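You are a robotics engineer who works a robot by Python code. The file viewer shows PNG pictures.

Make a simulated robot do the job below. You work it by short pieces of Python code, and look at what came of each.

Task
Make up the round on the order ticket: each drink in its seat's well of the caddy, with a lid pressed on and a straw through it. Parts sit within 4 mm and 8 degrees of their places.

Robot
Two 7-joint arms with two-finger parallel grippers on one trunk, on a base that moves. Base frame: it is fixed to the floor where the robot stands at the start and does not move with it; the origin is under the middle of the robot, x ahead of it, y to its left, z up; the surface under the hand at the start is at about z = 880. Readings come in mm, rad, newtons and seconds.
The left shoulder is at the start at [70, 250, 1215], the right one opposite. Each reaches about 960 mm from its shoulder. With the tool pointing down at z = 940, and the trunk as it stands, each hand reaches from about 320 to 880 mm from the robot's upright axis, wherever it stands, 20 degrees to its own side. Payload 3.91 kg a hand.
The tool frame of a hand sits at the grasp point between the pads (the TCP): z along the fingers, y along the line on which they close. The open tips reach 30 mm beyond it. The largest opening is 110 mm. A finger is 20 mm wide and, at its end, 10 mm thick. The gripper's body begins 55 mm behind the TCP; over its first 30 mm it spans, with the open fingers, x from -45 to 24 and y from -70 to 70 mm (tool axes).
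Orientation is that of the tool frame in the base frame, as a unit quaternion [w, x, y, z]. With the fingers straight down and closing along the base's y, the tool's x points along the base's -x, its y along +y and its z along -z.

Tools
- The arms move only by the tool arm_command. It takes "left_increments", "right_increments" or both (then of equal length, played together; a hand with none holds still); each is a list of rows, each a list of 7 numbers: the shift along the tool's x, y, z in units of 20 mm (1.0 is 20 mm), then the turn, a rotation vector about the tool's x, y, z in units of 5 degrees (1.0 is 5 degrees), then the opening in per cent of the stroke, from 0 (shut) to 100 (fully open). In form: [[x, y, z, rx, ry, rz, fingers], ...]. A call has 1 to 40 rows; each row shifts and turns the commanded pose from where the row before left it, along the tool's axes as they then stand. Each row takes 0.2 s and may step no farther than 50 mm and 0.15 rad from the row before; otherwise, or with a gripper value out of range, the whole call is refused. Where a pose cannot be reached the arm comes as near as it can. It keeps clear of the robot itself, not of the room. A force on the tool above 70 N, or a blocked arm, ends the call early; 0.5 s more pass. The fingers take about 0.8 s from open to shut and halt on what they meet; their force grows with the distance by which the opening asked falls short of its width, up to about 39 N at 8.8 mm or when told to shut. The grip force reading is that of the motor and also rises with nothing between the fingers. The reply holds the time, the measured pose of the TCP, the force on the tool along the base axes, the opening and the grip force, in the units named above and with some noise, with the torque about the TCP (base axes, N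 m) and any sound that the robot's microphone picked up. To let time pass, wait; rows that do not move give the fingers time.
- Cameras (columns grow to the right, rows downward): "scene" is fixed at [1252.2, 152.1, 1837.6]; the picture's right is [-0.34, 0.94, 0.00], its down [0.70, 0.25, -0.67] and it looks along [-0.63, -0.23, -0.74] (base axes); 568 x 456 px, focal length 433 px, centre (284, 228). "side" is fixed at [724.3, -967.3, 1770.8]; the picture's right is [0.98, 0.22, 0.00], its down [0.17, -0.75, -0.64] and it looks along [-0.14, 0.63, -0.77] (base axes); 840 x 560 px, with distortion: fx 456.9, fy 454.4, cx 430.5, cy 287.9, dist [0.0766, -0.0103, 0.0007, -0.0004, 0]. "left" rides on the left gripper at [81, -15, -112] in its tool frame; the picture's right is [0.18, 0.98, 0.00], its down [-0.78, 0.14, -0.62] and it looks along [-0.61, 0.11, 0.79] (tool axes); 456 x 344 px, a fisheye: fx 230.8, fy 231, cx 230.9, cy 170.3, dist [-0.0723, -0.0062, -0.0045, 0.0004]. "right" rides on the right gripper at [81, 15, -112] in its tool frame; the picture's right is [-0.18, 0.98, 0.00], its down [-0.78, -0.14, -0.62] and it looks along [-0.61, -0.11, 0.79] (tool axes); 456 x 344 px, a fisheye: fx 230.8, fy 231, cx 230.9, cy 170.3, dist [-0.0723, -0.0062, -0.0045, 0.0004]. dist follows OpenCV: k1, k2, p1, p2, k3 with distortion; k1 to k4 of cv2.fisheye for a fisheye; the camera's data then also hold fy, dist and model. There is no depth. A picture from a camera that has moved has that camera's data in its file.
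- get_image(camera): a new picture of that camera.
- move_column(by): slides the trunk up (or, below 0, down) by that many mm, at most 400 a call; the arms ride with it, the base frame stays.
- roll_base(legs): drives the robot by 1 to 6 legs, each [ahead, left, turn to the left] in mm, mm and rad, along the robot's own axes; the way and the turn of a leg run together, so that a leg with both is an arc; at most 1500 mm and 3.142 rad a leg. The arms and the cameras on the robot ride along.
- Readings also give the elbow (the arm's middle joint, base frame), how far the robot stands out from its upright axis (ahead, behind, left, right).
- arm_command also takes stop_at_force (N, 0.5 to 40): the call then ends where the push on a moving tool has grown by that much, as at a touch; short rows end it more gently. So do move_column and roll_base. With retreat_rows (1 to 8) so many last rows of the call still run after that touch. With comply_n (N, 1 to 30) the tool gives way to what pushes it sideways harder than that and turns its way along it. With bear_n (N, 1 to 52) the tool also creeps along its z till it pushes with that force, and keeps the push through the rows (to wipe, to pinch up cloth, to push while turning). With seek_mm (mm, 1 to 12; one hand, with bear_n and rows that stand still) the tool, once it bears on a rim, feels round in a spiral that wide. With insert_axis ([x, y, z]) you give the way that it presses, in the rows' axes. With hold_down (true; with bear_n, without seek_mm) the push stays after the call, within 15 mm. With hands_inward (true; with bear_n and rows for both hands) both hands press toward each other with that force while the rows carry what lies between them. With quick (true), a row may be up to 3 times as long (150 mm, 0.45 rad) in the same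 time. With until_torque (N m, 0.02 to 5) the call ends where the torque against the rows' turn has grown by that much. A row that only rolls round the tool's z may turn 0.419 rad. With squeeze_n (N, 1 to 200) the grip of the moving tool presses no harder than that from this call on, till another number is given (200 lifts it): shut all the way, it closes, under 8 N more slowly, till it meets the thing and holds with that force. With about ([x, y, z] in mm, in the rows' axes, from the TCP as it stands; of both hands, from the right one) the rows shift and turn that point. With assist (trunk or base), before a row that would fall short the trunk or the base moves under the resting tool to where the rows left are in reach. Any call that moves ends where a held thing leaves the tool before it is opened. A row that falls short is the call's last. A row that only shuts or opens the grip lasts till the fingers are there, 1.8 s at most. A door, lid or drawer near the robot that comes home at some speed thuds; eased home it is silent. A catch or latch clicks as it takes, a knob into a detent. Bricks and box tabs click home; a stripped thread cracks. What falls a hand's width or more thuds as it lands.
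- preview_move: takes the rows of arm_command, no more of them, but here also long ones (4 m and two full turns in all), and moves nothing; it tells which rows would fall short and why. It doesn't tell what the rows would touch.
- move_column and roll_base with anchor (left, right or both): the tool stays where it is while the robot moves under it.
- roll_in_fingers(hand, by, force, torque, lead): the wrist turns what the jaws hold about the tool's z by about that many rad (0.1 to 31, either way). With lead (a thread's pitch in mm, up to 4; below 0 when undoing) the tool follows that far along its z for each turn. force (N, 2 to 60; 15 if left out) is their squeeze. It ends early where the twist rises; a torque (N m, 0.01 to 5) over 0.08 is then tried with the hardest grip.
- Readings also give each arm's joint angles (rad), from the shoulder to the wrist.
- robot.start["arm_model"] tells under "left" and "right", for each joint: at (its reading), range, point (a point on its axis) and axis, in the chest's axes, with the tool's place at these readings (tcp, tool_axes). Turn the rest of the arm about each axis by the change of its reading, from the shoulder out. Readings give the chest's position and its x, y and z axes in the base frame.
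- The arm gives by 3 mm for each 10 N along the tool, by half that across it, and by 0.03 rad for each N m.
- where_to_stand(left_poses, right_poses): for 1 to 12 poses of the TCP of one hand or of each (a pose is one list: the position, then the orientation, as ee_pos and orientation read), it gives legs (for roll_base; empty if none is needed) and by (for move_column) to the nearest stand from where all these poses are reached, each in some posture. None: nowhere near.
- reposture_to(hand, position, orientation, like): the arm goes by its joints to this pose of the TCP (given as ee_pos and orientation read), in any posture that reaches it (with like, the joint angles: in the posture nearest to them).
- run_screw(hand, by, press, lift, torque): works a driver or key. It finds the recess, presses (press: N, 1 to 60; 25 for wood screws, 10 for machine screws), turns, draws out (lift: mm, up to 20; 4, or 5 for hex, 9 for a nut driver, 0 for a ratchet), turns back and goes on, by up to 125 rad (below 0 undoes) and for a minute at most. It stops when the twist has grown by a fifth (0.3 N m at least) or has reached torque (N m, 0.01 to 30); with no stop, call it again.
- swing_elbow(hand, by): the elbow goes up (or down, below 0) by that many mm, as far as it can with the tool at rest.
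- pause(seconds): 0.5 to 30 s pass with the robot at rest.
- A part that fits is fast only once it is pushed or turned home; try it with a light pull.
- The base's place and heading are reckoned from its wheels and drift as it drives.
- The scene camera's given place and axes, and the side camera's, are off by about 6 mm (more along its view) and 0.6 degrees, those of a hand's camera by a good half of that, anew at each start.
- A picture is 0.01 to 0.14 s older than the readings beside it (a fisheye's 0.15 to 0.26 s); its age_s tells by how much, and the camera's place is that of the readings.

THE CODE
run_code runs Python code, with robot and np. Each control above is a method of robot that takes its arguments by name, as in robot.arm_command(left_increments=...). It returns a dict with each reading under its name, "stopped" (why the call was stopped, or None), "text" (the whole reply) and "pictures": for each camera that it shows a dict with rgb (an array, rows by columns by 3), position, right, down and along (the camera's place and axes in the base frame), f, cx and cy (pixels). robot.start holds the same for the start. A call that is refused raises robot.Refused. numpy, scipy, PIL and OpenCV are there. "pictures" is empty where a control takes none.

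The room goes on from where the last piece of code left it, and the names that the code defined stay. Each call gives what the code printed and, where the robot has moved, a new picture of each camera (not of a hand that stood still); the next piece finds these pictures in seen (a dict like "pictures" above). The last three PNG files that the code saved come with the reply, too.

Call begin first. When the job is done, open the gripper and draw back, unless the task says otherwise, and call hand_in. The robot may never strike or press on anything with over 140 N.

Request:
begin()

```text
The code runs in /workdir/runs/start0.
clock: 0.0
left_ee_pos: [476.7, 153.0, 1214.6]
left_orientation: [-0.001, 0.0, 1.0, 0.001]
left_wrist_force: [-0.1, 0.8, 0.2]
left_torque: [0.02, 0.03, 0.01]
left_opening: 110.1
left_grip_force: 0.1
left_joint angles: [1.674, 0.668, -1.155, 1.984, -1.29, 1.969, -1.751]
left_elbow: [393.6, 484.3, 1256.8]
right_ee_pos: [464.0, -264.5, 1127.3]
right_orientation: [-0.001, -0.001, 1.0, 0.0]
right_wrist_force: [-0.3, 0.3, 0.2]
right_torque: [-0.01, -0.01, 0.0]
right_opening: 110.0
right_grip_force: 0.1
right_joint angles: [1.297, 0.942, -0.925, 2.143, 1.663, -2.011, 1.169]
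right_elbow: [312.7, -566.0, 1159.1]
trunk travel left (down, up): [-650.0, 290.0]
robot x, y, heading: [3.3, -1.3, 0.006]
stands out: [523.0, 290.0, 563.0, 647.0]
chest position: [4.1, 0.3, 1214.4]
chest axes: [[1.0, 0.0, -0.0037], [0.0, 1.0, 0.0004], [0.0037, -0.0004, 1.0]]
at 0 s; pictures: scene, right, left, side
```

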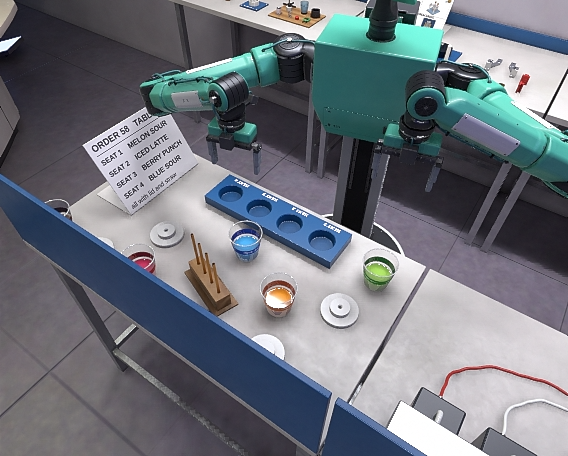

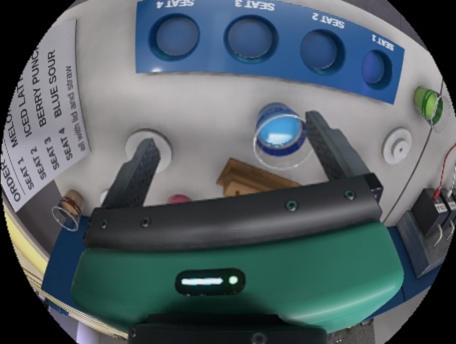

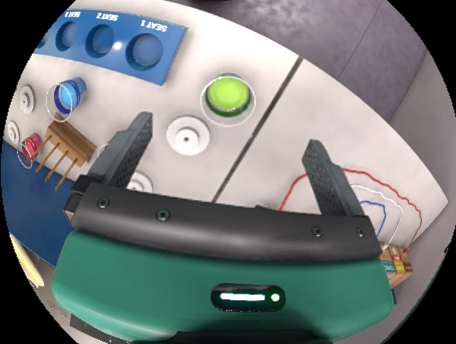

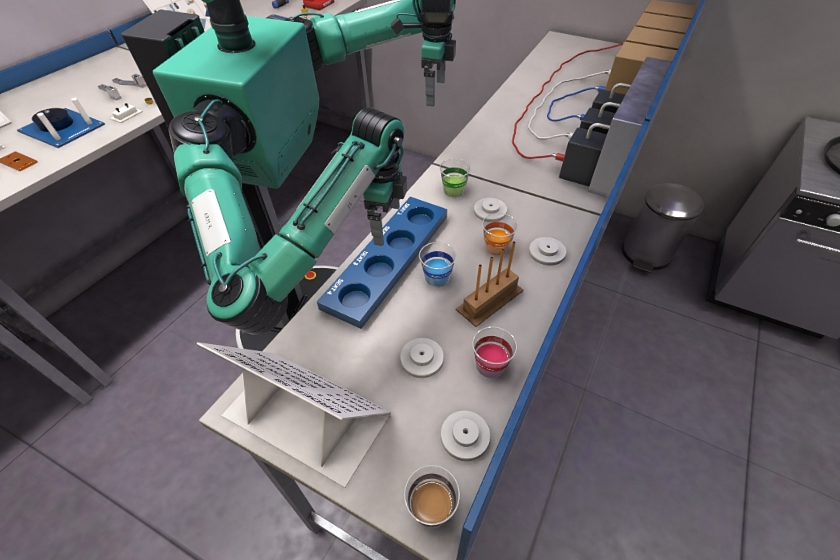

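```python
import numpy as np, cv2
from PIL import Image
print(robot.start.keys())
P=robot.start['pictures']
for k,v in P.items():
    print(k,{a:(b if a!='rgb' else b.shape) for a,b in v.items()})
def up(p,name,box=None,s=3):
    im=Image.fromarray(p['rgb'] if isinstance(p,dict) else p)
    if box: im=im.crop(box)
    im=im.resize((int(im.width*s),int(im.height*s)),Image.LANCZOS); im.save(name)
up(P['scene'],'a.png',(30,90,430,400),3.5)
up(P['side'],'b.png',(280,130,620,550),3)
print(robot.start['arm_model'])
```

```text
dict_keys(['stopped', 'text', 'clock', 'left_ee_pos', 'left_orientation', 'left_wrist_force', 'left_torque', 'left_opening', 'left_grip_force', 'left_joint angles', 'left_elbow', 'right_ee_pos', 'right_orientation', 'right_wrist_force', 'right_torque', 'right_opening', 'right_grip_force', 'right_joint angles', 'right_elbow', 'trunk travel left (down, up)', 'robot x, y, heading', 'stands out', 'chest position', 'chest axes', 'pictures', 'arm_model'])
scene {'position': array([1252.2,  152.1, 1837.6]), 'right': array([-0.335 ,  0.9422,  0.    ]), 'down': array([ 0.6977,  0.248 , -0.6721]), 'along': array([-0.6333, -0.2251, -0.7405]), 'f': 433.3, 'cx': 284.0, 'cy': 228.0, 'age_s': 0.024, 'rgb': (456, 568, 3)}
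right {'position': array([ 384. , -250.3, 1239.1]), 'right': array([1.791e-01, 9.839e-01, 2.000e-04]), 'down': array([ 0.7759, -0.1414,  0.6148]), 'along': array([ 0.605 , -0.1099, -0.7886]), 'f': 230.8, 'cx': 230.9, 'cy': 170.3, 'fy': 231.0, 'dist': array([-0.0723, -0.0062, -0.0045,  0.0004]), 'model': 'fisheye', 'age_s': 0.235, 'rgb': (344, 456, 3)}
left {'position': array([ 395.6,  137.9, 1325.2]), 'right': array([-0.1796,  0.9837,  0.0011]), 'down': array([0.7761, 0.1411, 0.6146]), 'along': array([ 0.6044,  0.1112, -0.7888]), 'f': 230.8, 'cx': 230.9, 'cy': 170.3, 'fy': 231.0, 'dist': array([-0.0723, -0.0062, -0.0045,  0.0004]), 'model': 'fisheye', 'age_s': 0.193, 'rgb': (344, 456, 3)}
side {'position': array([ 724.3, -967.3, 1770.8]), 'right': array([0.9754, 0.2203, 0.    ]), 'down': array([ 0.169 , -0.7481, -0.6418]), 'along': array([-0.1414,  0.626 , -0.7669]), 'f': 456.9, 'cx': 430.5, 'cy': 287.9, 'fy': 454.4, 'dist': array([ 0.0766, -0.0103,  0.0007, -0.0004,  0.    ]), 'model': 'radial', 'age_s': 0.029, 'rgb': (560, 840, 3)}
{'left': {'at': [1.67429, 0.66776, -1.15628, 1.98426, -1.2891, 1.96873, -1.75022], 'range': [[-1.15192, 2.96706], [-0.40143, 2.56563], [-2.56563, 2.56563], [0.03491, 2.51327], [-2.86234, 2.86234], [-2.00713, 2.00713], [-3.00197, 3.00197]], 'point': [[65.5, 174.9, 0.5], [65.5, 250.5, 0.5], [159.2, 324.8, 10.5], [388.2, 483.8, 43.2], [426.0, 382.0, 94.5], [467.0, 153.9, 192.3], [467.3, 153.9, 137.3]], 'axis': [[0.0, -1.0, 0.0004], [-0.1069, 0.0004, 0.9943], [-0.7807, -0.6193, -0.0837], [0.3459, -0.3167, -0.8832], [-0.1628, 0.9068, -0.3889], [0.9838, 0.1793, 0.0061], [-0.0063, 0.0004, 1.0]], 'slides': [False, False, False, False, False, False, False], 'tcp': [468.2, 153.8, 2.3], 'tool_axes': [[-1.0, -0.0009, -0.0063], [-0.0009, 1.0, -0.0004], [0.0063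, -0.0004, -1.0]]}, 'right': {'at': [1.29661, 0.94248, -0.92468, 2.14396, 1.66295, -2.01027, 1.16937], 'range': [[-1.15192, 2.96706], [-0.40143, 2.56563], [-2.56563, 2.56563], [0.03491, 2.51327], [-2.86234, 2.86234], [-2.00713, 2.00713], [-3.00197, 3.00197]], 'point': [[65.5, -173.9, 0.6], [65.5, -249.5, 0.7], [133.5, -346.6, -18.1], [307.8, -563.7, -53.9], [367.3, -473.6, -1.5], [455.7, -264.0, 106.0], [456.0, -264.0, 51.0]], 'axis': [[0.0, -1.0, 0.0004], [-0.2672, -0.0004, -0.9636], [0.5664, -0.8091, -0.1567], [-0.256, -0.3535, 0.8997], [0.351, 0.8332, 0.4273], [0.9204, -0.3909, 0.0061], [0.0064, -0.0005, -1.0]], 'slides': [False, False, False, False, False, False, False], 'tcp': [456.9, -264.1, -84.0], 'tool_axes': [[-1.0, 0.0002, -0.0064], [0.0002, 1.0, -0.0005], [0.0064, -0.0005, -1.0]]}}
at 0 s; pictures: a.png, b.png
```

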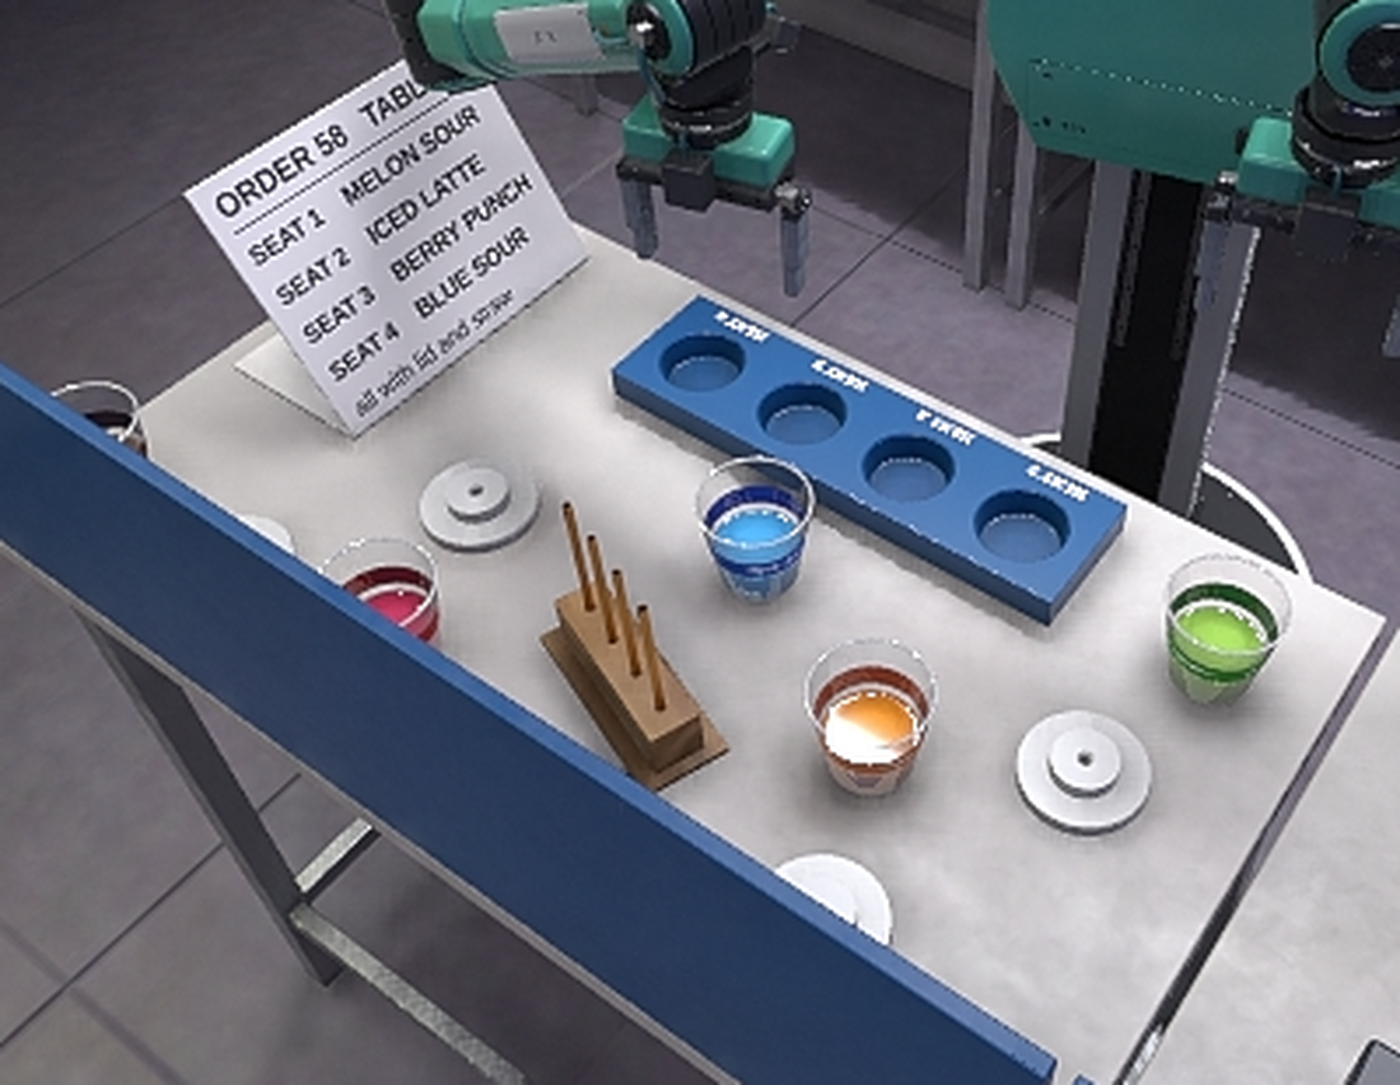

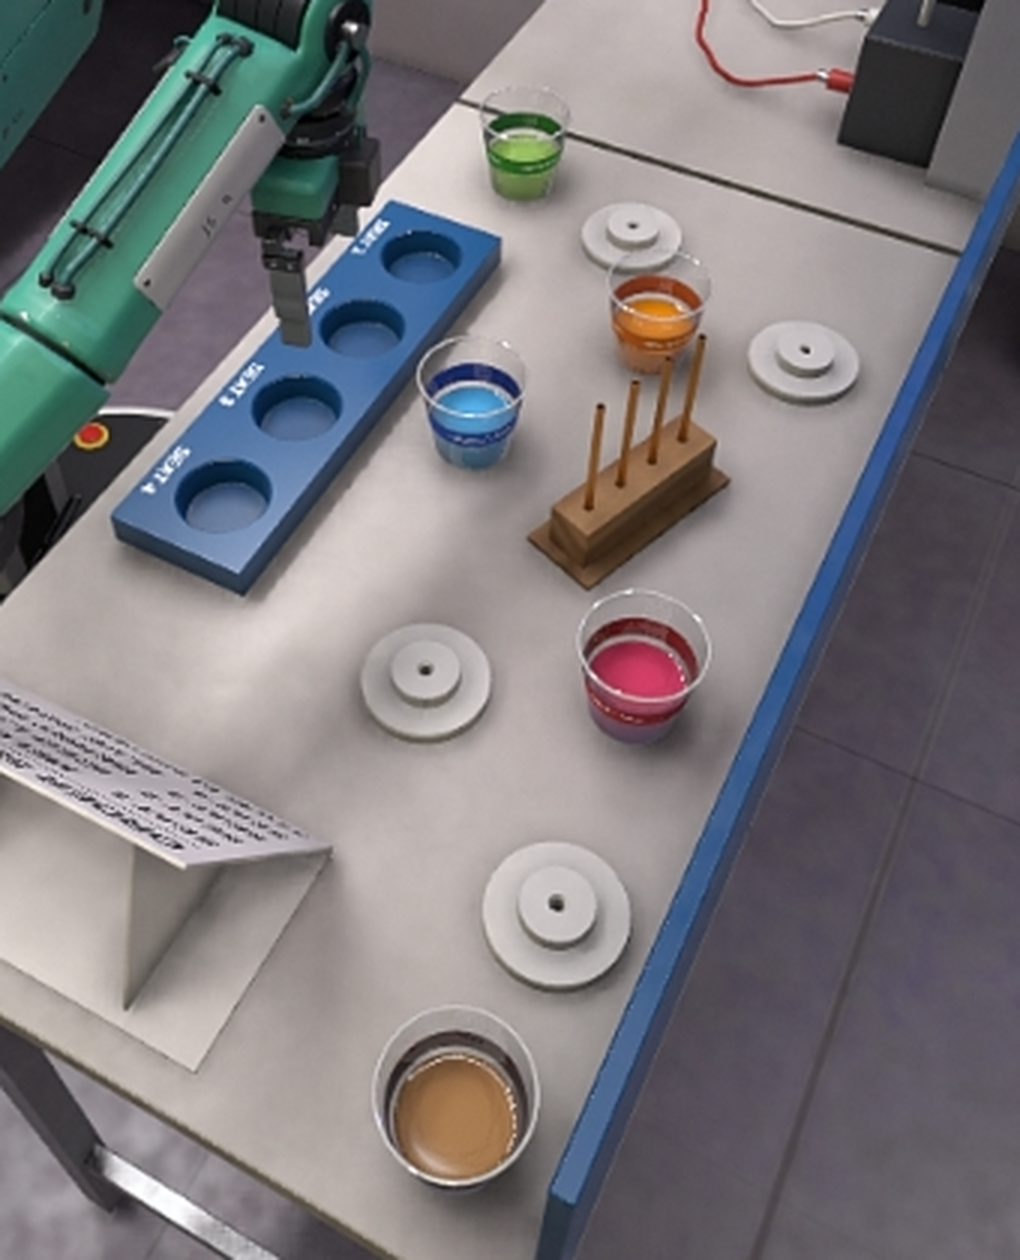

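```python
from scipy.spatial.transform import Rotation as Rot
from scipy.optimize import least_squares
def camR(p): return np.array([p['right'],p['down'],p['along']],float)
def proj(p,X):
    X=np.atleast_2d(np.array(X,float)); c=(X-p['position'])@camR(p).T
    fx=p['f']; fy=p.get('fy',fx); m=p.get('model')
    if m=='fisheye':
        r=np.hypot(c[:,0],c[:,1]); th=np.arctan2(r,c[:,2]); k=p['dist']
        td=th*(1+k[0]*th**2+k[1]*th**4+k[2]*th**6+k[3]*th**8)
        s=td/np.maximum(r,1e-9); x=c[:,0]*s; y=c[:,1]*s
    else:
        x=c[:,0]/c[:,2]; y=c[:,1]/c[:,2]
        if m=='radial':
            k1,k2,p1,p2,k3=p['dist']; r2=x*x+y*y; g=1+k1*r2+k2*r2*r2+k3*r2**3
            x,y=x*g+2*p1*x*y+p2*(r2+2*x*x), y*g+p1*(r2+2*y*y)+2*p2*x*y
    return np.stack([fx*x+p['cx'],fy*y+p['cy']],1)
def rays(p,uv):
    uv=np.atleast_2d(np.array(uv,float)); fx=p['f']; fy=p.get('fy',fx); m=p.get('model')
    x=(uv[:,0]-p['cx'])/fx; y=(uv[:,1]-p['cy'])/fy
    if m=='fisheye':
        td=np.hypot(x,y); th=td.copy(); k=p['dist']
        for _ in range(20):
            f=th*(1+k[0]*th**2+k[1]*th**4+k[2]*th**6+k[3]*th**8)-td
            d=1+3*k[0]*th**2+5*k[1]*th**4+7*k[2]*th**6+9*k[3]*th**8
            th=th-f/d
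        s=np.sin(th)/np.maximum(td,1e-9); c=np.stack([x*s,y*s,np.cos(th)],1)
    else:
        if m=='radial':
            K=np.eye(3); q=cv2.undistortPoints(np.stack([x,y],1).reshape(-1,1,2),K,np.array(p['dist'])).reshape(-1,2); x,y=q[:,0],q[:,1]
        c=np.stack([x,y,np.ones_like(x)],1); c/=np.linalg.norm(c,axis=1)[:,None]
    return c@camR(p)
def onz(p,uv,z):
    d=rays(p,uv); t=(z-p['position'][2])/d[:,2]; return (p['position']+d*t[:,None]).squeeze()
def tri(obs):
    A=np.zeros((3,3)); b=np.zeros(3)
    for p,uv in obs:
        d=rays(p,uv)[0]; M=np.eye(3)-np.outer(d,d); A+=M; b+=M@p['position']
    X=np.linalg.solve(A,b)
    return X,[float(np.linalg.norm(np.cross(X-p['position'],rays(p,uv)[0]))) for p,uv in obs]
np.set_printoptions(precision=1,suppress=True,linewidth=160)
sc=lambda u,v:(30+(u+.5)/3.5-.5,90+(v+.5)/3.5-.5)
sd=lambda u,v:(280+(u+.5)/3-.5,130+(v+.5)/3-.5)
pts={'lidA':((1084,759),(632,226)),'lidC':((475,491),(425,669)),
'straw1':((568,505),(600,407)),'straw2':((592,538),(636,383)),'straw3':((617,572),(668,358)),'straw4':((643,607),(702,337)),
'sb1':((589,608),(589,506)),'sb4':((660,708),(684,440)),
'w1':((1022,526),(421,256)),'w2':((908,468),(361,327)),'w3':((802,413),(296,407)),'w4':((702,362),(223,495)),
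'green':((1229,601),(525,112)),'blue':((755,502),(471,375)),'orange':((871,690),(660,281)),
'cad1':((1125,507),(392,200)),'cad2':((1050,603),(501,236)),'cad3':((613,369),(241,574)),'cad4':((699,297),(113,514)),'cad2b':((1049,623),(499,262)),'cad3b':((614,390),(243,595)),'tick':((355,436),(331,852))}
for k,(a,b) in pts.items():
    print(k,*tri([(P['scene'],sc(*a)),(P['side'],sd(*b))]))
for k,b,z in [('lidB',(805,350),900),('lidD',(556,903),900),('pink',(643,646),970),('latte',(456,1096),970)]:
    print(k,onz(P['side'],sd(*b),z))
up(P['right'],'a.png',None,3); up(P['left'],'b.png',None,3)
```

```text
lidA [662.1  86.6 906.5] [3.083129626593874, 3.0846774468638793]
lidC [ 584.3 -449.2  910.7] [3.060584376067724, 3.0609175762944414]
straw1 [ 676.8 -291.4 1050.6] [4.071923912790966, 4.072155088039483]
straw2 [ 698.4 -262.  1050.8] [4.309271566020939, 4.309501632922115]
straw3 [ 718.6 -232.5 1051.1] [3.4073003236810315, 3.407674109502399]
straw4 [ 739.8 -203.8 1050.7] [4.222802120551777, 4.223086630746442]
sb1 [ 678.4 -292.4  937. ] [3.159989491881312, 3.16050432981952]
sb4 [ 741.5 -205.2  935.4] [4.256153220680257, 4.256562836986234]
w1 [476.6 -13.7 918.2] [2.842293859592883, 2.8442366183055943]
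w2 [ 447.5 -119.7  918.9] [2.3743765053915604, 2.3763861061784266]
w3 [ 418.8 -225.8  919.4] [3.213026976236378, 3.2141737718833467]
w4 [ 390.5 -331.8  920.4] [3.2567544270251894, 3.257592814086001]
green [540.7 156.  971.1] [3.426950691546771, 3.4286062539918096]
blue [ 565.  -203.7  969.1] [3.0179977333225225, 3.0189006344889844]
orange [700.  -60.4 972.3] [3.441362662261388, 3.4422397290249056]
cad1 [430.2  59.1 919. ] [2.8177753919095214, 2.820106350820056]
cad2 [544.7  28.4 919.9] [2.413687195138585, 2.4159239536143855]
cad3 [ 427.3 -401.7  920.5] [5.280751750781176, 5.281041230371552]
cad4 [ 313.1 -369.7  921.4] [3.3550252613124405, 3.355845735575699]
cad2b [542.3  28.3 889. ] [4.346815931115457, 4.3479946340799405]
cad3b [ 427.2 -404.2  894.9] [4.5106304510162705, 4.511031865442033]
tick [ 551.6 -591.5  892.8] [4.778165195937536, 4.778230765421897]
lidB [838.3 -44.9 900. ]
lidD [ 710.2 -598.6  900. ]
pink [ 738.5 -435.4  970. ]
latte [ 676.4 -746.4  970. ]
at 0 s; pictures: a.png, b.png
```

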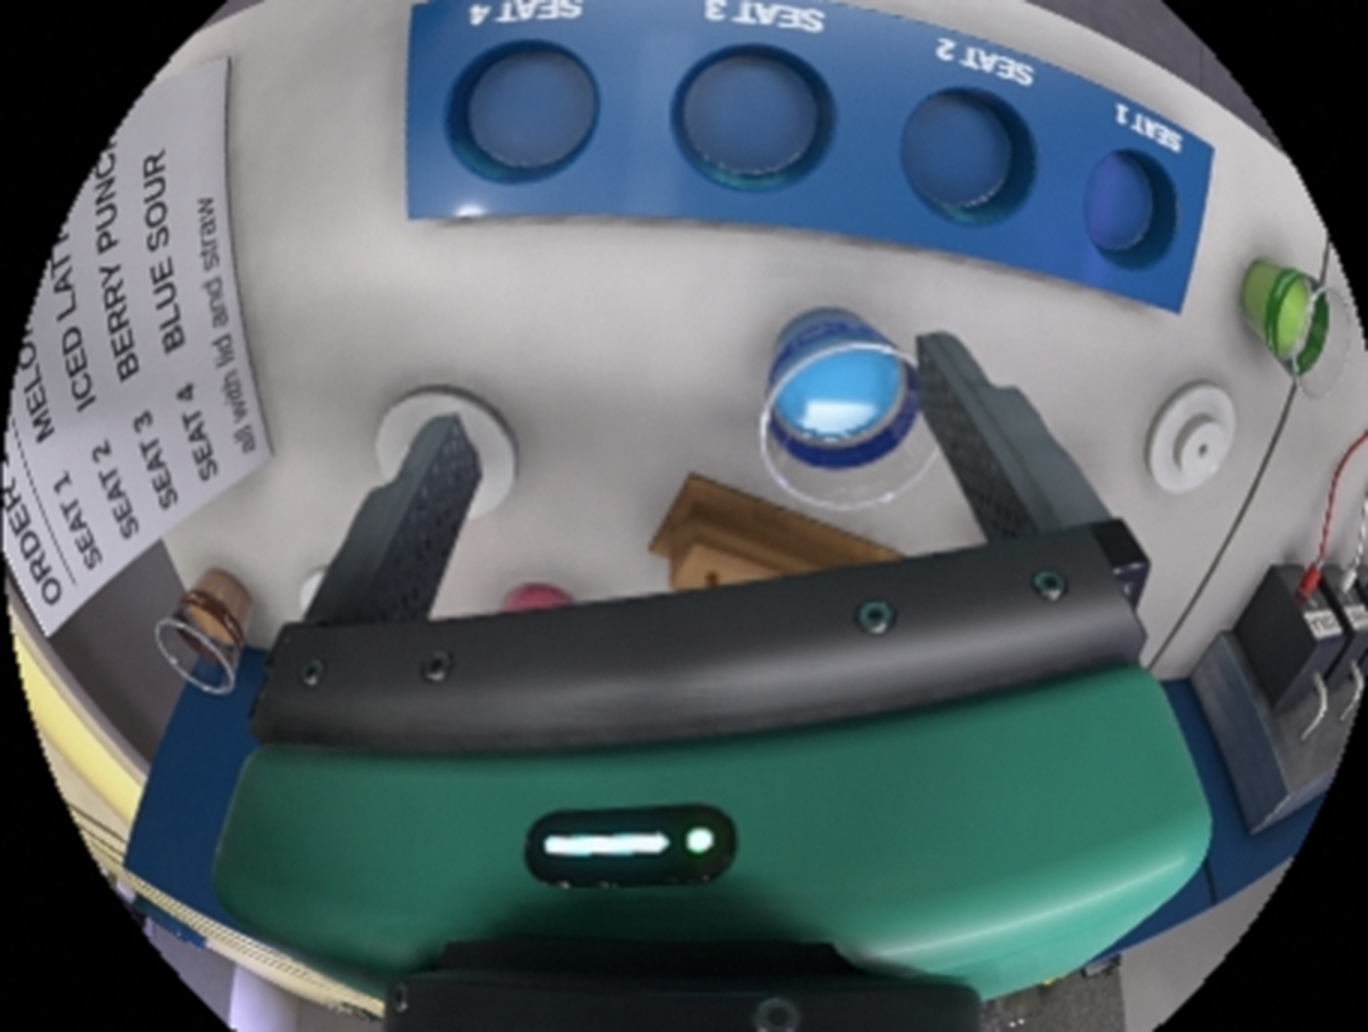

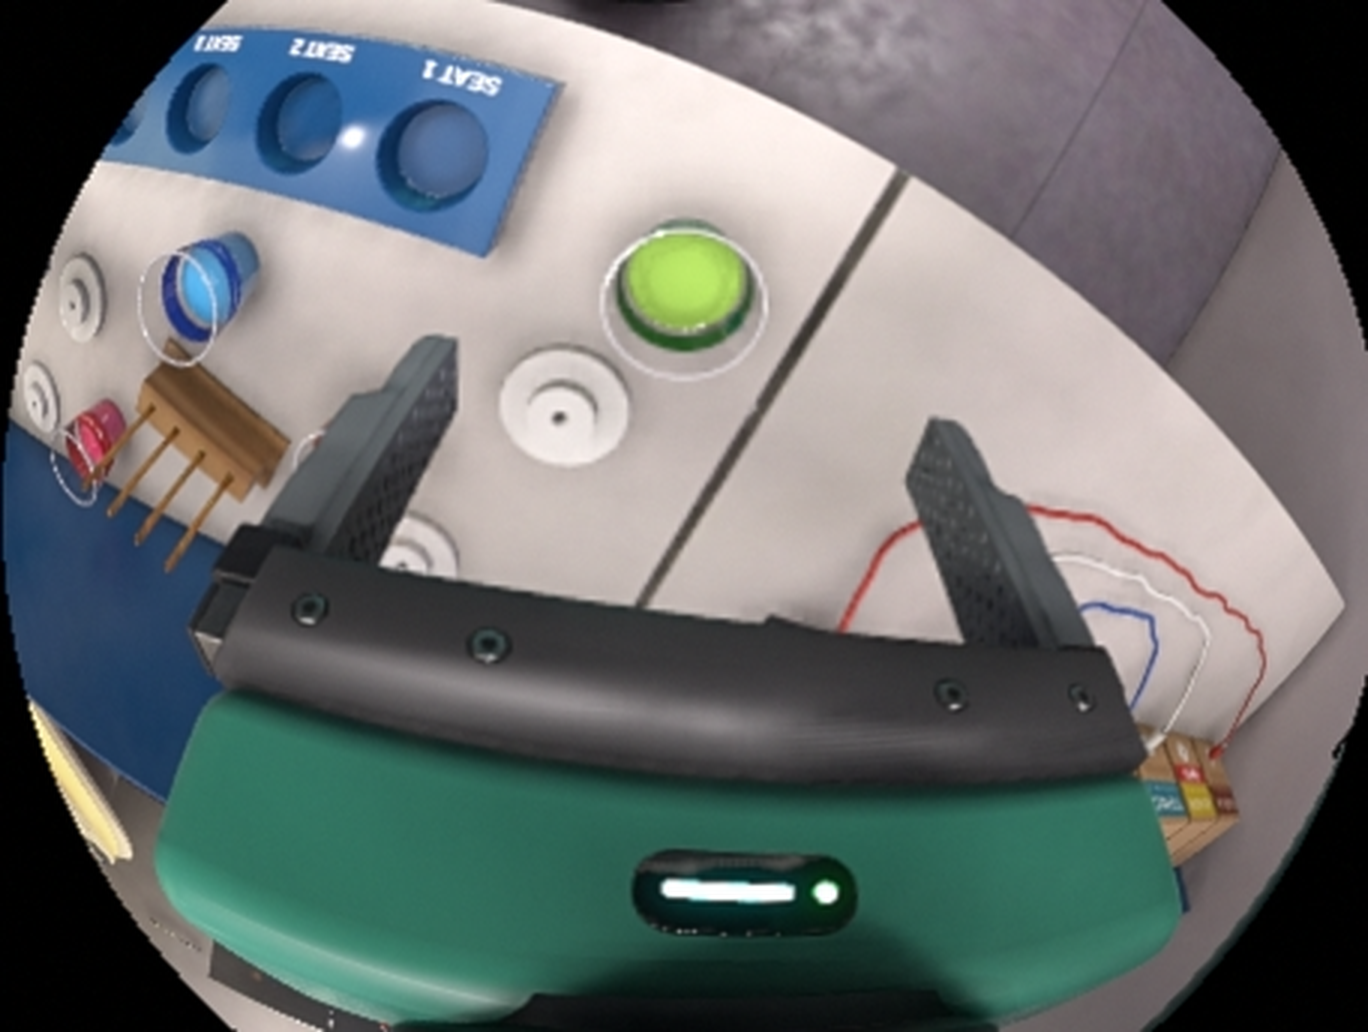

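```python
import time
print('ticket top corner',tri([(P['scene'],sc(184,194)),(P['side'],sd(185,866))]))
for z in (1050,1070): print('other top',onz(P['side'],(197,343),z))
print('ticket base',onz(P['side'],[(389,414),(345,486),(222,414)],888), onz(P['scene'],[sc(590,258),sc(235,368)],888))
print('table corners',onz(P['side'],[(199,420),(433,164),(600,215)],888))
for z in (950,1000,1050):
    print('board top',z,onz(P['side'],[sd(555,1185),sd(1000,160)],z).ravel(),onz(P['scene'],[sc(0,365),sc(1055,1058)],z).ravel())
print('rim',np.linalg.norm(np.diff(onz(P['side'],[sd(577,646),sd(711,646)],972),axis=0)),'lid',np.linalg.norm(np.diff(onz(P['side'],[sd(361,680),sd(492,680)],897),axis=0)),'knob',np.linalg.norm(np.diff(onz(P['side'],[sd(391,669),sd(460,669)],909),axis=0)),'well',np.linalg.norm(np.diff(onz(P['side'],[sd(174,495),sd(272,495)],920),axis=0)))
S={'r':robot.start}
def q2R(q): return Rot.from_quat([q[1],q[2],q[3],q[0]]).as_matrix()
def R2q(R):
    q=Rot.from_matrix(R).as_quat(); return [q[3],q[0],q[1],q[2]]
def pose(h,r=None):
    r=r or S['r']; return np.array(r[h+'_ee_pos'],float),q2R(r[h+'_orientation'])
R0=np.diag([-1.,1,-1])
def Rd(yaw=0,pitch=0):
    # yaw about base z (deg); pitch>0 leans the fingers forward (away from the camera side)
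    return Rot.from_euler('z',yaw,degrees=True).as_matrix()@Rot.from_euler('y',-pitch,degrees=True).as_matrix()@R0
CMD={h:pose(h) for h in ('left','right')}
OPEN={'left':100,'right':100}
def mkrows(p0,Ra,p1,Rb,op,step=25,astep=6,n=None,ease=False):
    p1=np.array(p1,float)
    rv=Rot.from_matrix(Ra.T@Rb).as_rotvec()
    if n is None:
        k=1.6 if ease else 1
        n=max(1,int(np.ceil(max(np.linalg.norm(p1-p0)*k/step,np.degrees(np.linalg.norm(rv))*k/astep))))
    s=np.linspace(0,1,n+1)
    if ease: s=(1-np.cos(np.pi*s))/2
    rows=[]
    for i in range(n):
        Ri=Ra@Rot.from_rotvec(rv*s[i]).as_matrix(); ds=s[i+1]-s[i]
        rows.append([*(Ri.T@(p1-p0)*ds/20),*(np.degrees(rv*ds)/5),op])
    return [[float(x) for x in r] for r in rows]
def rep(h,r=None):
    r=r or S['r']; p,R=pose(h,r)
    e=np.degrees(Rot.from_matrix(R@CMD[h][1].T).as_rotvec())
    print(h,'t',r['clock'],'p',p,'err',p-CMD[h][0],'rot err',np.round(e,2).tolist(),'F',np.array(r[h+'_wrist_force']),'T',r[h+'_torque'],'open',r[h+'_opening'],'grip',r[h+'_grip_force'],'elb',np.array(r[h+'_elbow']),'stop',r['stopped'])
def extra(r):
    for l in r['text'].split('\n'):
        if not any(l.startswith(k) for k in ('clock','left_','right_','trunk travel','robot x','stands out','chest ')): print('  >>',l)
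def go(h,p=None,R=None,op=None,step=30,astep=7,n=None,ease=False,hold=0,quiet=False,**kw):
    p0,Ra=CMD[h]
    p=p0 if p is None else np.array(p,float); R=Ra if R is None else R
    if op is not None: OPEN[h]=op
    rows=mkrows(p0,Ra,p,R,OPEN[h],step,astep,n,ease)+[[0,0,0,0,0,0,OPEN[h]]]*hold
    for i in range(0,len(rows),40):
        r=robot.arm_command(**{h+'_increments':rows[i:i+40]},**kw); S['r']=r
        if r['stopped']: break
    CMD[h]=(p,R)
    if not quiet or r['stopped']: rep(h); extra(r)
    if r['stopped']: CMD[h]=pose(h)
    return r
def prev(h,p,R):
    p0,Ra=CMD[h]
    r=robot.preview_move(**{h+'_increments':mkrows(p0,Ra,p,R,OPEN[h],45,8)}); print(r['text'])
V=[]
def snap(h,tag=''):
    robot.pause(seconds=0.5)
    r=robot.get_image(camera=h); p=dict(r['pictures'][h]); p['cam']=h; p['tag']=tag
    if h in('left','right'):
        if h+'_ee_pos' in r: S['r']=r
        p['tcp']=pose(h)
    V.append(p); return len(V)-1
r=robot.get_image(camera='right'); print(r.keys()); print(r['text'])
```

```text
ticket top corner (array([ 521.8, -703.7, 1101.2]), [3.8601072914599888, 3.8601310189822367])
other top [ 202.9 -602.3 1050. ]
other top [ 217.3 -612.5 1070. ]
ticket base [[ 553.3 -593.2  888. ]
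 [ 513.9 -742.9  888. ]
 [ 225.9 -663.1  888. ]] [[ 256.9 -513.3  888. ]
 [ 505.1 -745.4  888. ]]
table corners [[ 188.7 -683.5  888. ]
 [ 453.4  269.   888. ]
 [ 976.   128.6  888. ]]
board top 950 [ 736.6 -772.1  950.   994.2  200.2  950. ] [ 617.8 -877.5  950.   890.2  126.3  950. ]
board top 1000 [ 735.9 -784.  1000.   977.8  129.1 1000. ] [ 653.5 -819.5 1000.   910.6  127.7 1000. ]
board top 1050 [ 735.1 -795.9 1050.   961.3   58.  1050. ] [ 689.3 -761.5 1050.   931.   129.2 1050. ]
rim 91.67284383597259 lid 96.51195524182585 knob 50.45197985924025 well 77.81292006514457
dict_keys(['stopped', 'text', 'taken', 'pictures'])
taken
at 0 s; pictures: none, as the robot has not moved
```

```python
r=robot.move_column(by=140); S['r']=r; print(r['text'])
r=robot.roll_base(legs=[[0,0,-0.27]]); S['r']=r; print(r['stopped'],r['robot x, y, heading'])
r=robot.roll_base(legs=[[0,-110,0],[90,0,0]]); S['r']=r; print(r['text'])
CMD={h:pose(h) for h in ('left','right')}
```

```text
clock: 2.4
left_ee_pos: [478.6, 153.0, 1352.9]
left_orientation: [-0.001, -0.001, 1.0, 0.001]
left_wrist_force: [-0.5, -0.3, -0.3]
left_torque: [0.01, -0.02, -0.02]
left_opening: 110.1
left_grip_force: 0.0
left_joint angles: [1.674, 0.668, -1.157, 1.984, -1.288, 1.969, -1.751]
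left_elbow: [392.8, 484.6, 1395.2]
right_ee_pos: [466.4, -266.0, 1265.3]
right_orientation: [-0.001, -0.001, 1.0, 0.0]
right_wrist_force: [0.2, -0.1, 0.2]
right_torque: [0.01, 0.03, 0.03]
right_opening: 110.0
right_grip_force: 0.1
right_joint angles: [1.297, 0.941, -0.925, 2.143, 1.663, -2.011, 1.169]
right_elbow: [313.2, -563.8, 1301.7]
trunk travel left (down, up): [-790.0, 150.0]
robot x, y, heading: [3.3, -1.3, 0.006]
stands out: [524.0, 290.0, 563.0, 647.0]
chest position: [5.3, -0.5, 1354.0]
chest axes: [[1.0, 0.0, -0.004], [0.0, 1.0, 0.0004], [0.004, -0.0004, 1.0]]
None [1.2, 1.1, -0.274]
clock: 6.2
left_ee_pos: [557.8, -109.6, 1353.6]
left_orientation: [0.0, 0.133, 0.991, 0.0]
left_wrist_force: [0.1, -0.1, 0.9]
left_torque: [-0.04, 0.0, -0.02]
left_opening: 110.1
left_grip_force: 0.1
left_joint angles: [1.676, 0.668, -1.155, 1.986, -1.286, 1.97, -1.749]
left_elbow: [565.0, 228.9, 1394.5]
right_ee_pos: [434.8, -509.2, 1267.3]
right_orientation: [-0.001, 0.135, 0.991, 0.0]
right_wrist_force: [0.1, -0.4, 0.6]
right_torque: [0.01, -0.04, 0.01]
right_opening: 110.0
right_grip_force: 0.1
right_joint angles: [1.297, 0.942, -0.923, 2.145, 1.665, -2.012, 1.173]
right_elbow: [208.5, -760.3, 1302.0]
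trunk travel left (down, up): [-790.0, 150.0]
robot x, y, heading: [59.9, -130.6, -0.27]
stands out: [522.0, 290.0, 563.0, 647.0]
chest position: [62.2, -133.4, 1354.7]
chest axes: [[0.964, -0.2658, -0.0032], [0.2658, 0.964, 0.0002], [0.003, -0.0011, 1.0]]
at 6 s; pictures: scene, right, left, side
```

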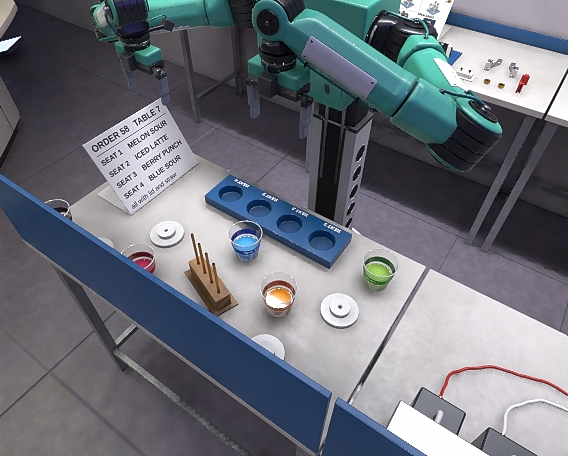

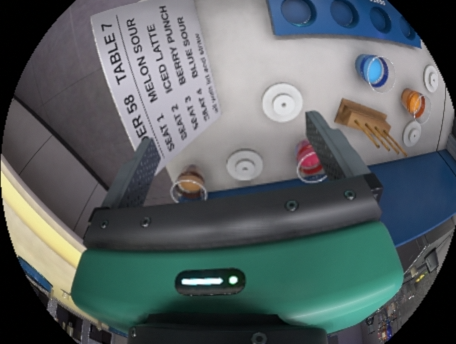

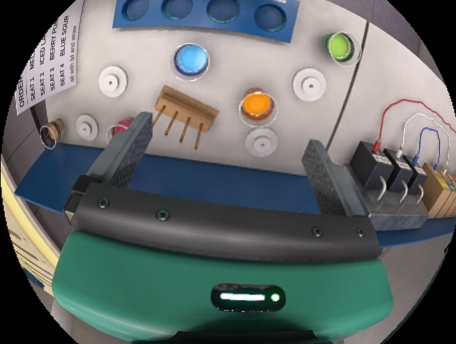

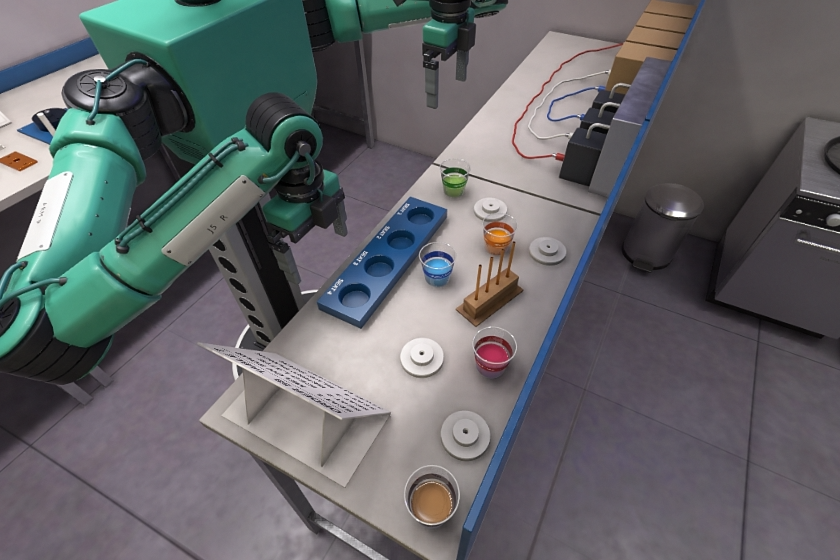

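```python
Y0=-15.3
def snap(h,tag='',k=3):
    robot.pause(seconds=0.5) 
    ps=[]
    for i in range(k):
        r=robot.get_image(camera=h); ps.append(r['pictures'][h])
    S['r']=robot.pause(seconds=0.5)
    p=dict(ps[-1]); p['cam']=h; p['tag']=tag
    p['rgb']=np.mean([q['rgb'] for q in ps],0).round().astype(np.uint8)
    for a in ('position','right','down','along'): p[a]=np.mean([q[a] for q in ps],0)
    U,_,Vt=np.linalg.svd(camR(p)); M=U@Vt; p['right'],p['down'],p['along']=M
    p['spread']=np.std([q['position'] for q in ps],0)
    if h in CMD: p['tcp']=pose(h); p['cmd']=CMD[h]
    V.append(p); return len(V)-1
def sheet(ids,name,s=1.5,cols=3):
    ims=[]
    for i in ids:
        im=cv2.resize(V[i]['rgb'][:250],None,fx=s,fy=s,interpolation=cv2.INTER_CUBIC); cv2.putText(im,str(i),(5,25),0,0.9,(255,255,0),2); ims.append(im)
    while len(ims)%cols: ims.append(np.zeros_like(ims[0]))
    Image.fromarray(np.vstack([np.hstack(ims[i:i+cols]) for i in range(0,len(ims),cols)])).save(name)
A=[robot.pause(seconds=0.5) for i in range(6)]
print(np.array([a['left_ee_pos'] for a in A])); print([a['left_orientation'] for a in A])
i=snap('left'); print(V[i]['spread'])
go('left',[500,-40,1170],Rd(Y0)); snap('left')
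go('left',[470,60,1130],Rd(Y0)); snap('left')
go('left',[600,80,1120],Rd(Y0)); snap('left')
sheet(range(4),'a.png',2,2)
```

```text
[[ 559.2 -109.5 1353. ]
 [ 559.1 -109.4 1353.2]
 [ 558.9 -109.4 1353.2]
 [ 558.9 -109.4 1353.2]
 [ 558.9 -109.4 1353.2]
 [ 558.9 -109.4 1353.2]]
[[0.0, 0.133, 0.991, 0.001], [0.0, 0.133, 0.991, 0.001], [0.0, 0.133, 0.991, 0.001], [0.0, 0.133, 0.991, 0.001], [0.0, 0.133, 0.991, 0.001], [0.0, 0.133, 0.991, 0.001]]
[0. 0. 0.]
left t 12.8 p [ 498.3  -39.4 1169.5] err [-1.7  0.6 -0.5] rot err [0.0, 0.0, 0.01] F [-0.3  0.4  1.1] T [0.02, -0.01, 0.03] open 110.1 grip 0.1 elb [ 510.7  332.1 1347.8] stop None
  >> left joints allow a turn about the tool's z of: [1.222, -4.712]
left t 15.2 p [ 466.9   63.2 1131. ] err [-3.1  3.2  1. ] rot err [0.0, 0.0, 0.01] F [-0.4  0.3 -0.9] T [-0.02, 0.0, -0.03] open 110.1 grip 0.1 elb [ 406.8  428.5 1343.9] stop None
  >> left joints allow a turn about the tool's z of: [1.047, -4.887]
left t 17.6 p [ 598.5   80.3 1119.6] err [-1.5  0.3 -0.4] rot err [-0.1, 0.13, 0.01] F [-0.4  0.  -0.3] T [0.0, -0.01, 0.01] open 110.1 grip 0.2 elb [ 430.5  412.5 1332.7] stop None
  >> left joints allow a turn about the tool's z of: [0.698, -5.236]
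at 19 s; pictures: scene, left, side, a.png
```

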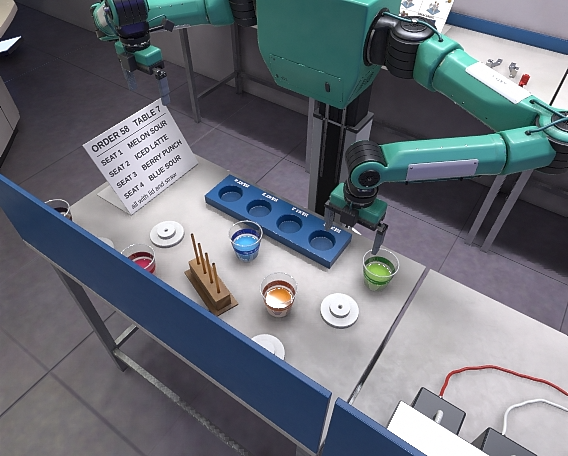

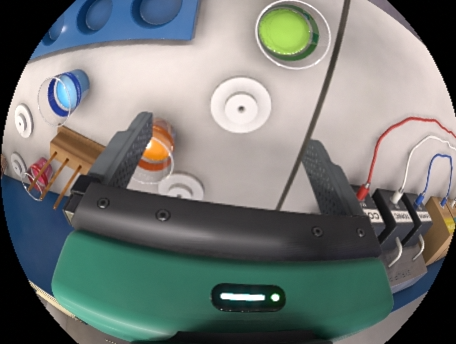

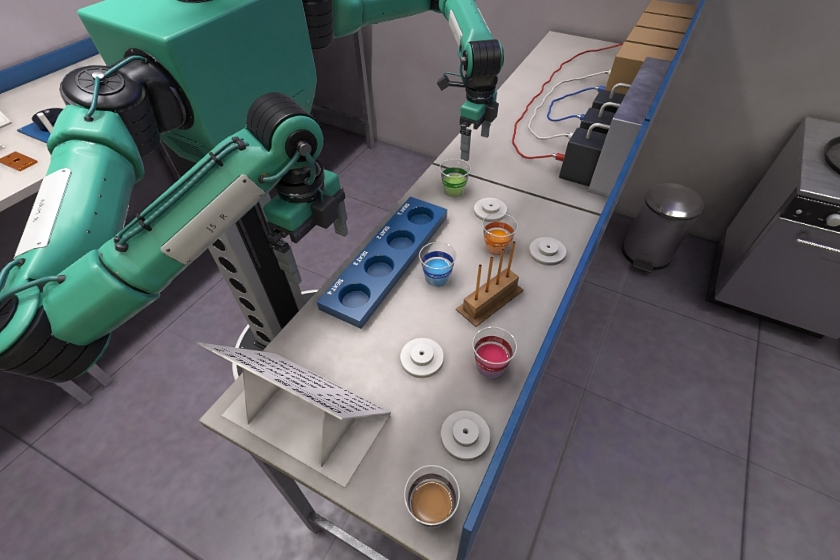

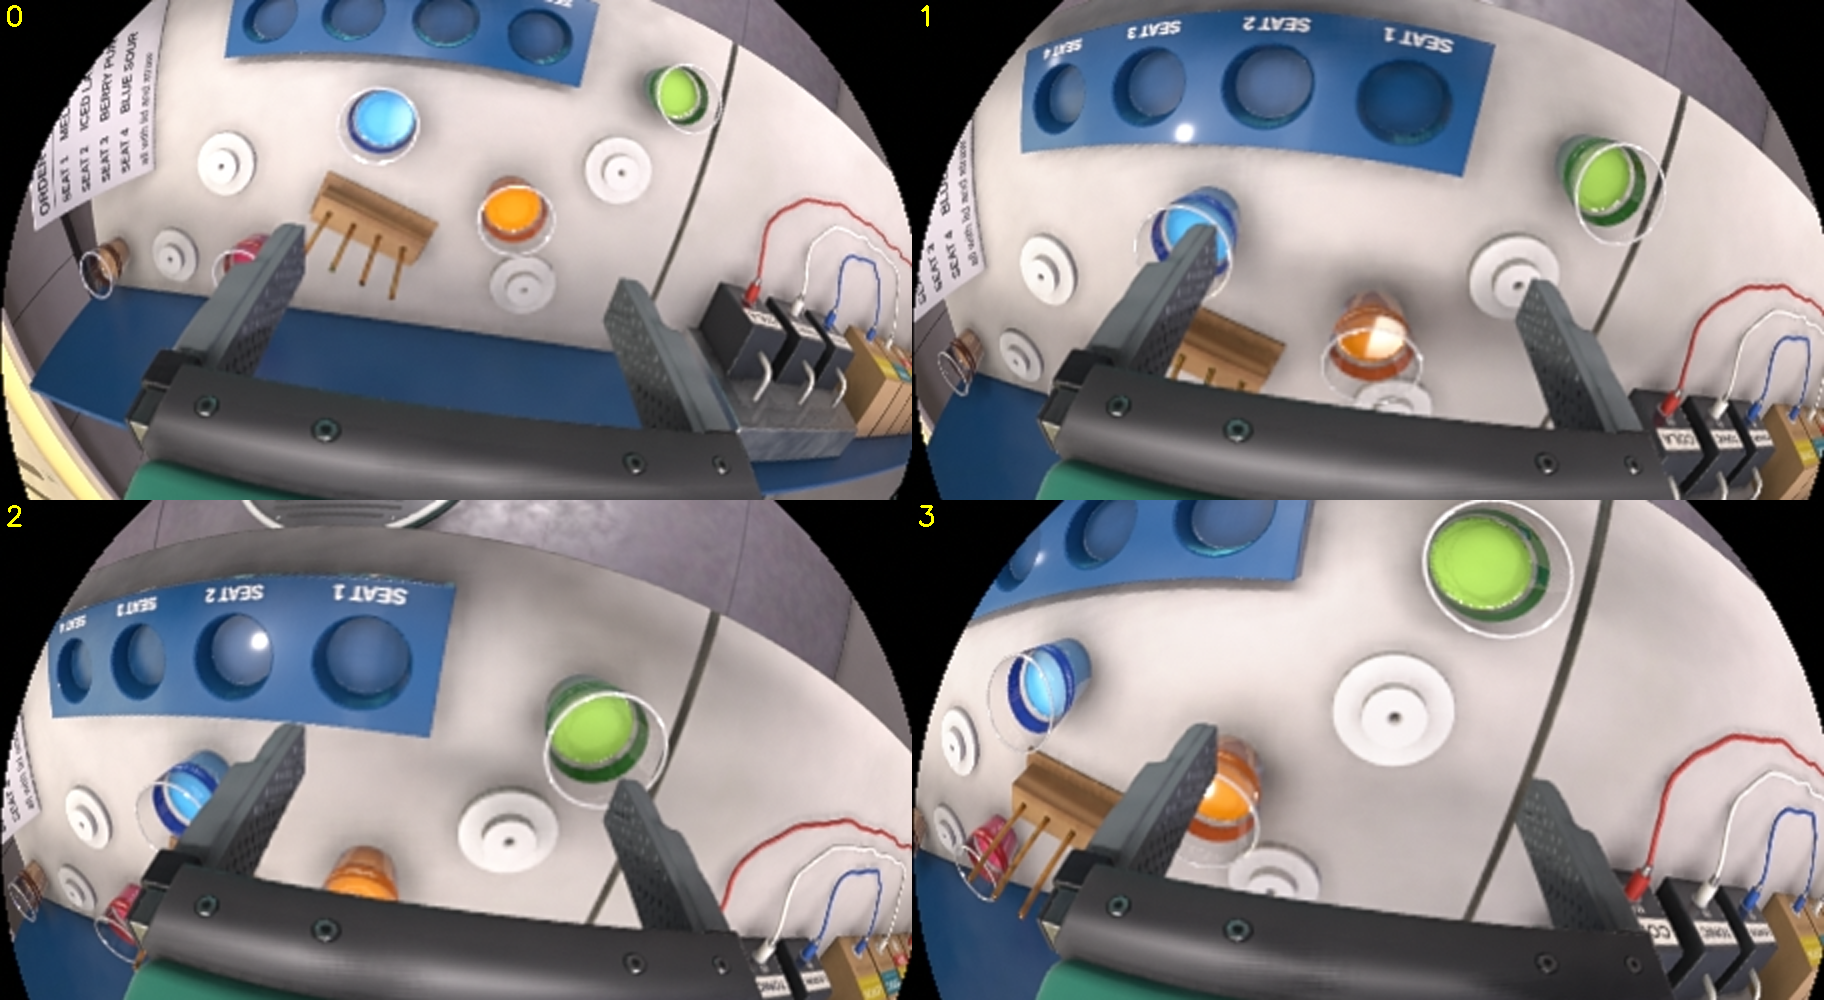

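```python
def extra(r):
    for l in r['text'].split('\n'):
        if l and not any(l.startswith(k) for k in ('clock','left_','right_','trunk travel','robot x','stands out','chest ','left joints allow','right joints allow')): print('  >>',l)
go('left',[640,10,1120],Rd(60)); snap('left')
go('left',[560,-40,1120],Rd(75)); snap('left')
go('left',[620,40,1130],Rd(160)); snap('left')
go('left',[680,60,1130],Rd(110)); snap('left')
go('left',[640,90,1060],Rd(40)); snap('left')
go('left',[730,-20,1120],Rd(Y0)); snap('left')
sheet(range(4,10),'a.png',2,2)
```

```text
left t 21.1 p [ 638.5    8.7 1121. ] err [-1.5 -1.3  1. ] rot err [0.08, 0.31, 0.0] F [-0.3 -0.4  0.5] T [0.01, 0.0, -0.03] open 110.1 grip 0.0 elb [ 492.   353.  1326.9] stop None
left t 23.3 p [ 558.3  -38.2 1120.1] err [-1.7  1.8  0.1] rot err [0.25, 0.05, -0.37] F [0.4 0.5 0.5] T [0.01, -0.04, 0.0] open 110.1 grip 0.0 elb [ 510.5  331.8 1318.9] stop None
left t 27.4 p [ 619.1   39.9 1131.8] err [-0.9 -0.1  1.8] rot err [-0.19, 0.27, -0.04] F [ 0.2 -0.5 -0.3] T [-0.01, 0.01, -0.01] open 110.1 grip 0.1 elb [ 465.3  378.1 1325.6] stop None
left t 30.5 p [ 680.2   58.8 1131. ] err [ 0.2 -1.2  1. ] rot err [0.04, 0.25, -0.05] F [ 0.4  1.  -0.3] T [0.0, 0.0, -0.01] open 110.1 grip 0.0 elb [ 473.7  373.5 1320.2] stop None
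left t 34.6 p [ 639.6   90.3 1061. ] err [-0.4  0.3  1. ] rot err [0.0, 0.0, -0.12] F [-0.1 -1.1  0.2] T [-0.01, -0.05, 0.03] open 110.1 grip 0.1 elb [ 442.2  400.8 1312.2] stop None
left t 37.8 p [ 730.   -21.7 1118.8] err [ 0.  -1.7 -1.2] rot err [0.21, -0.14, 0.01] F [ 0.3  0.1 -0.6] T [-0.01, 0.0, -0.04] open 110.1 grip 0.0 elb [ 532.9  298.9 1317.8] stop None
at 39 s; pictures: scene, left, side, a.png
```

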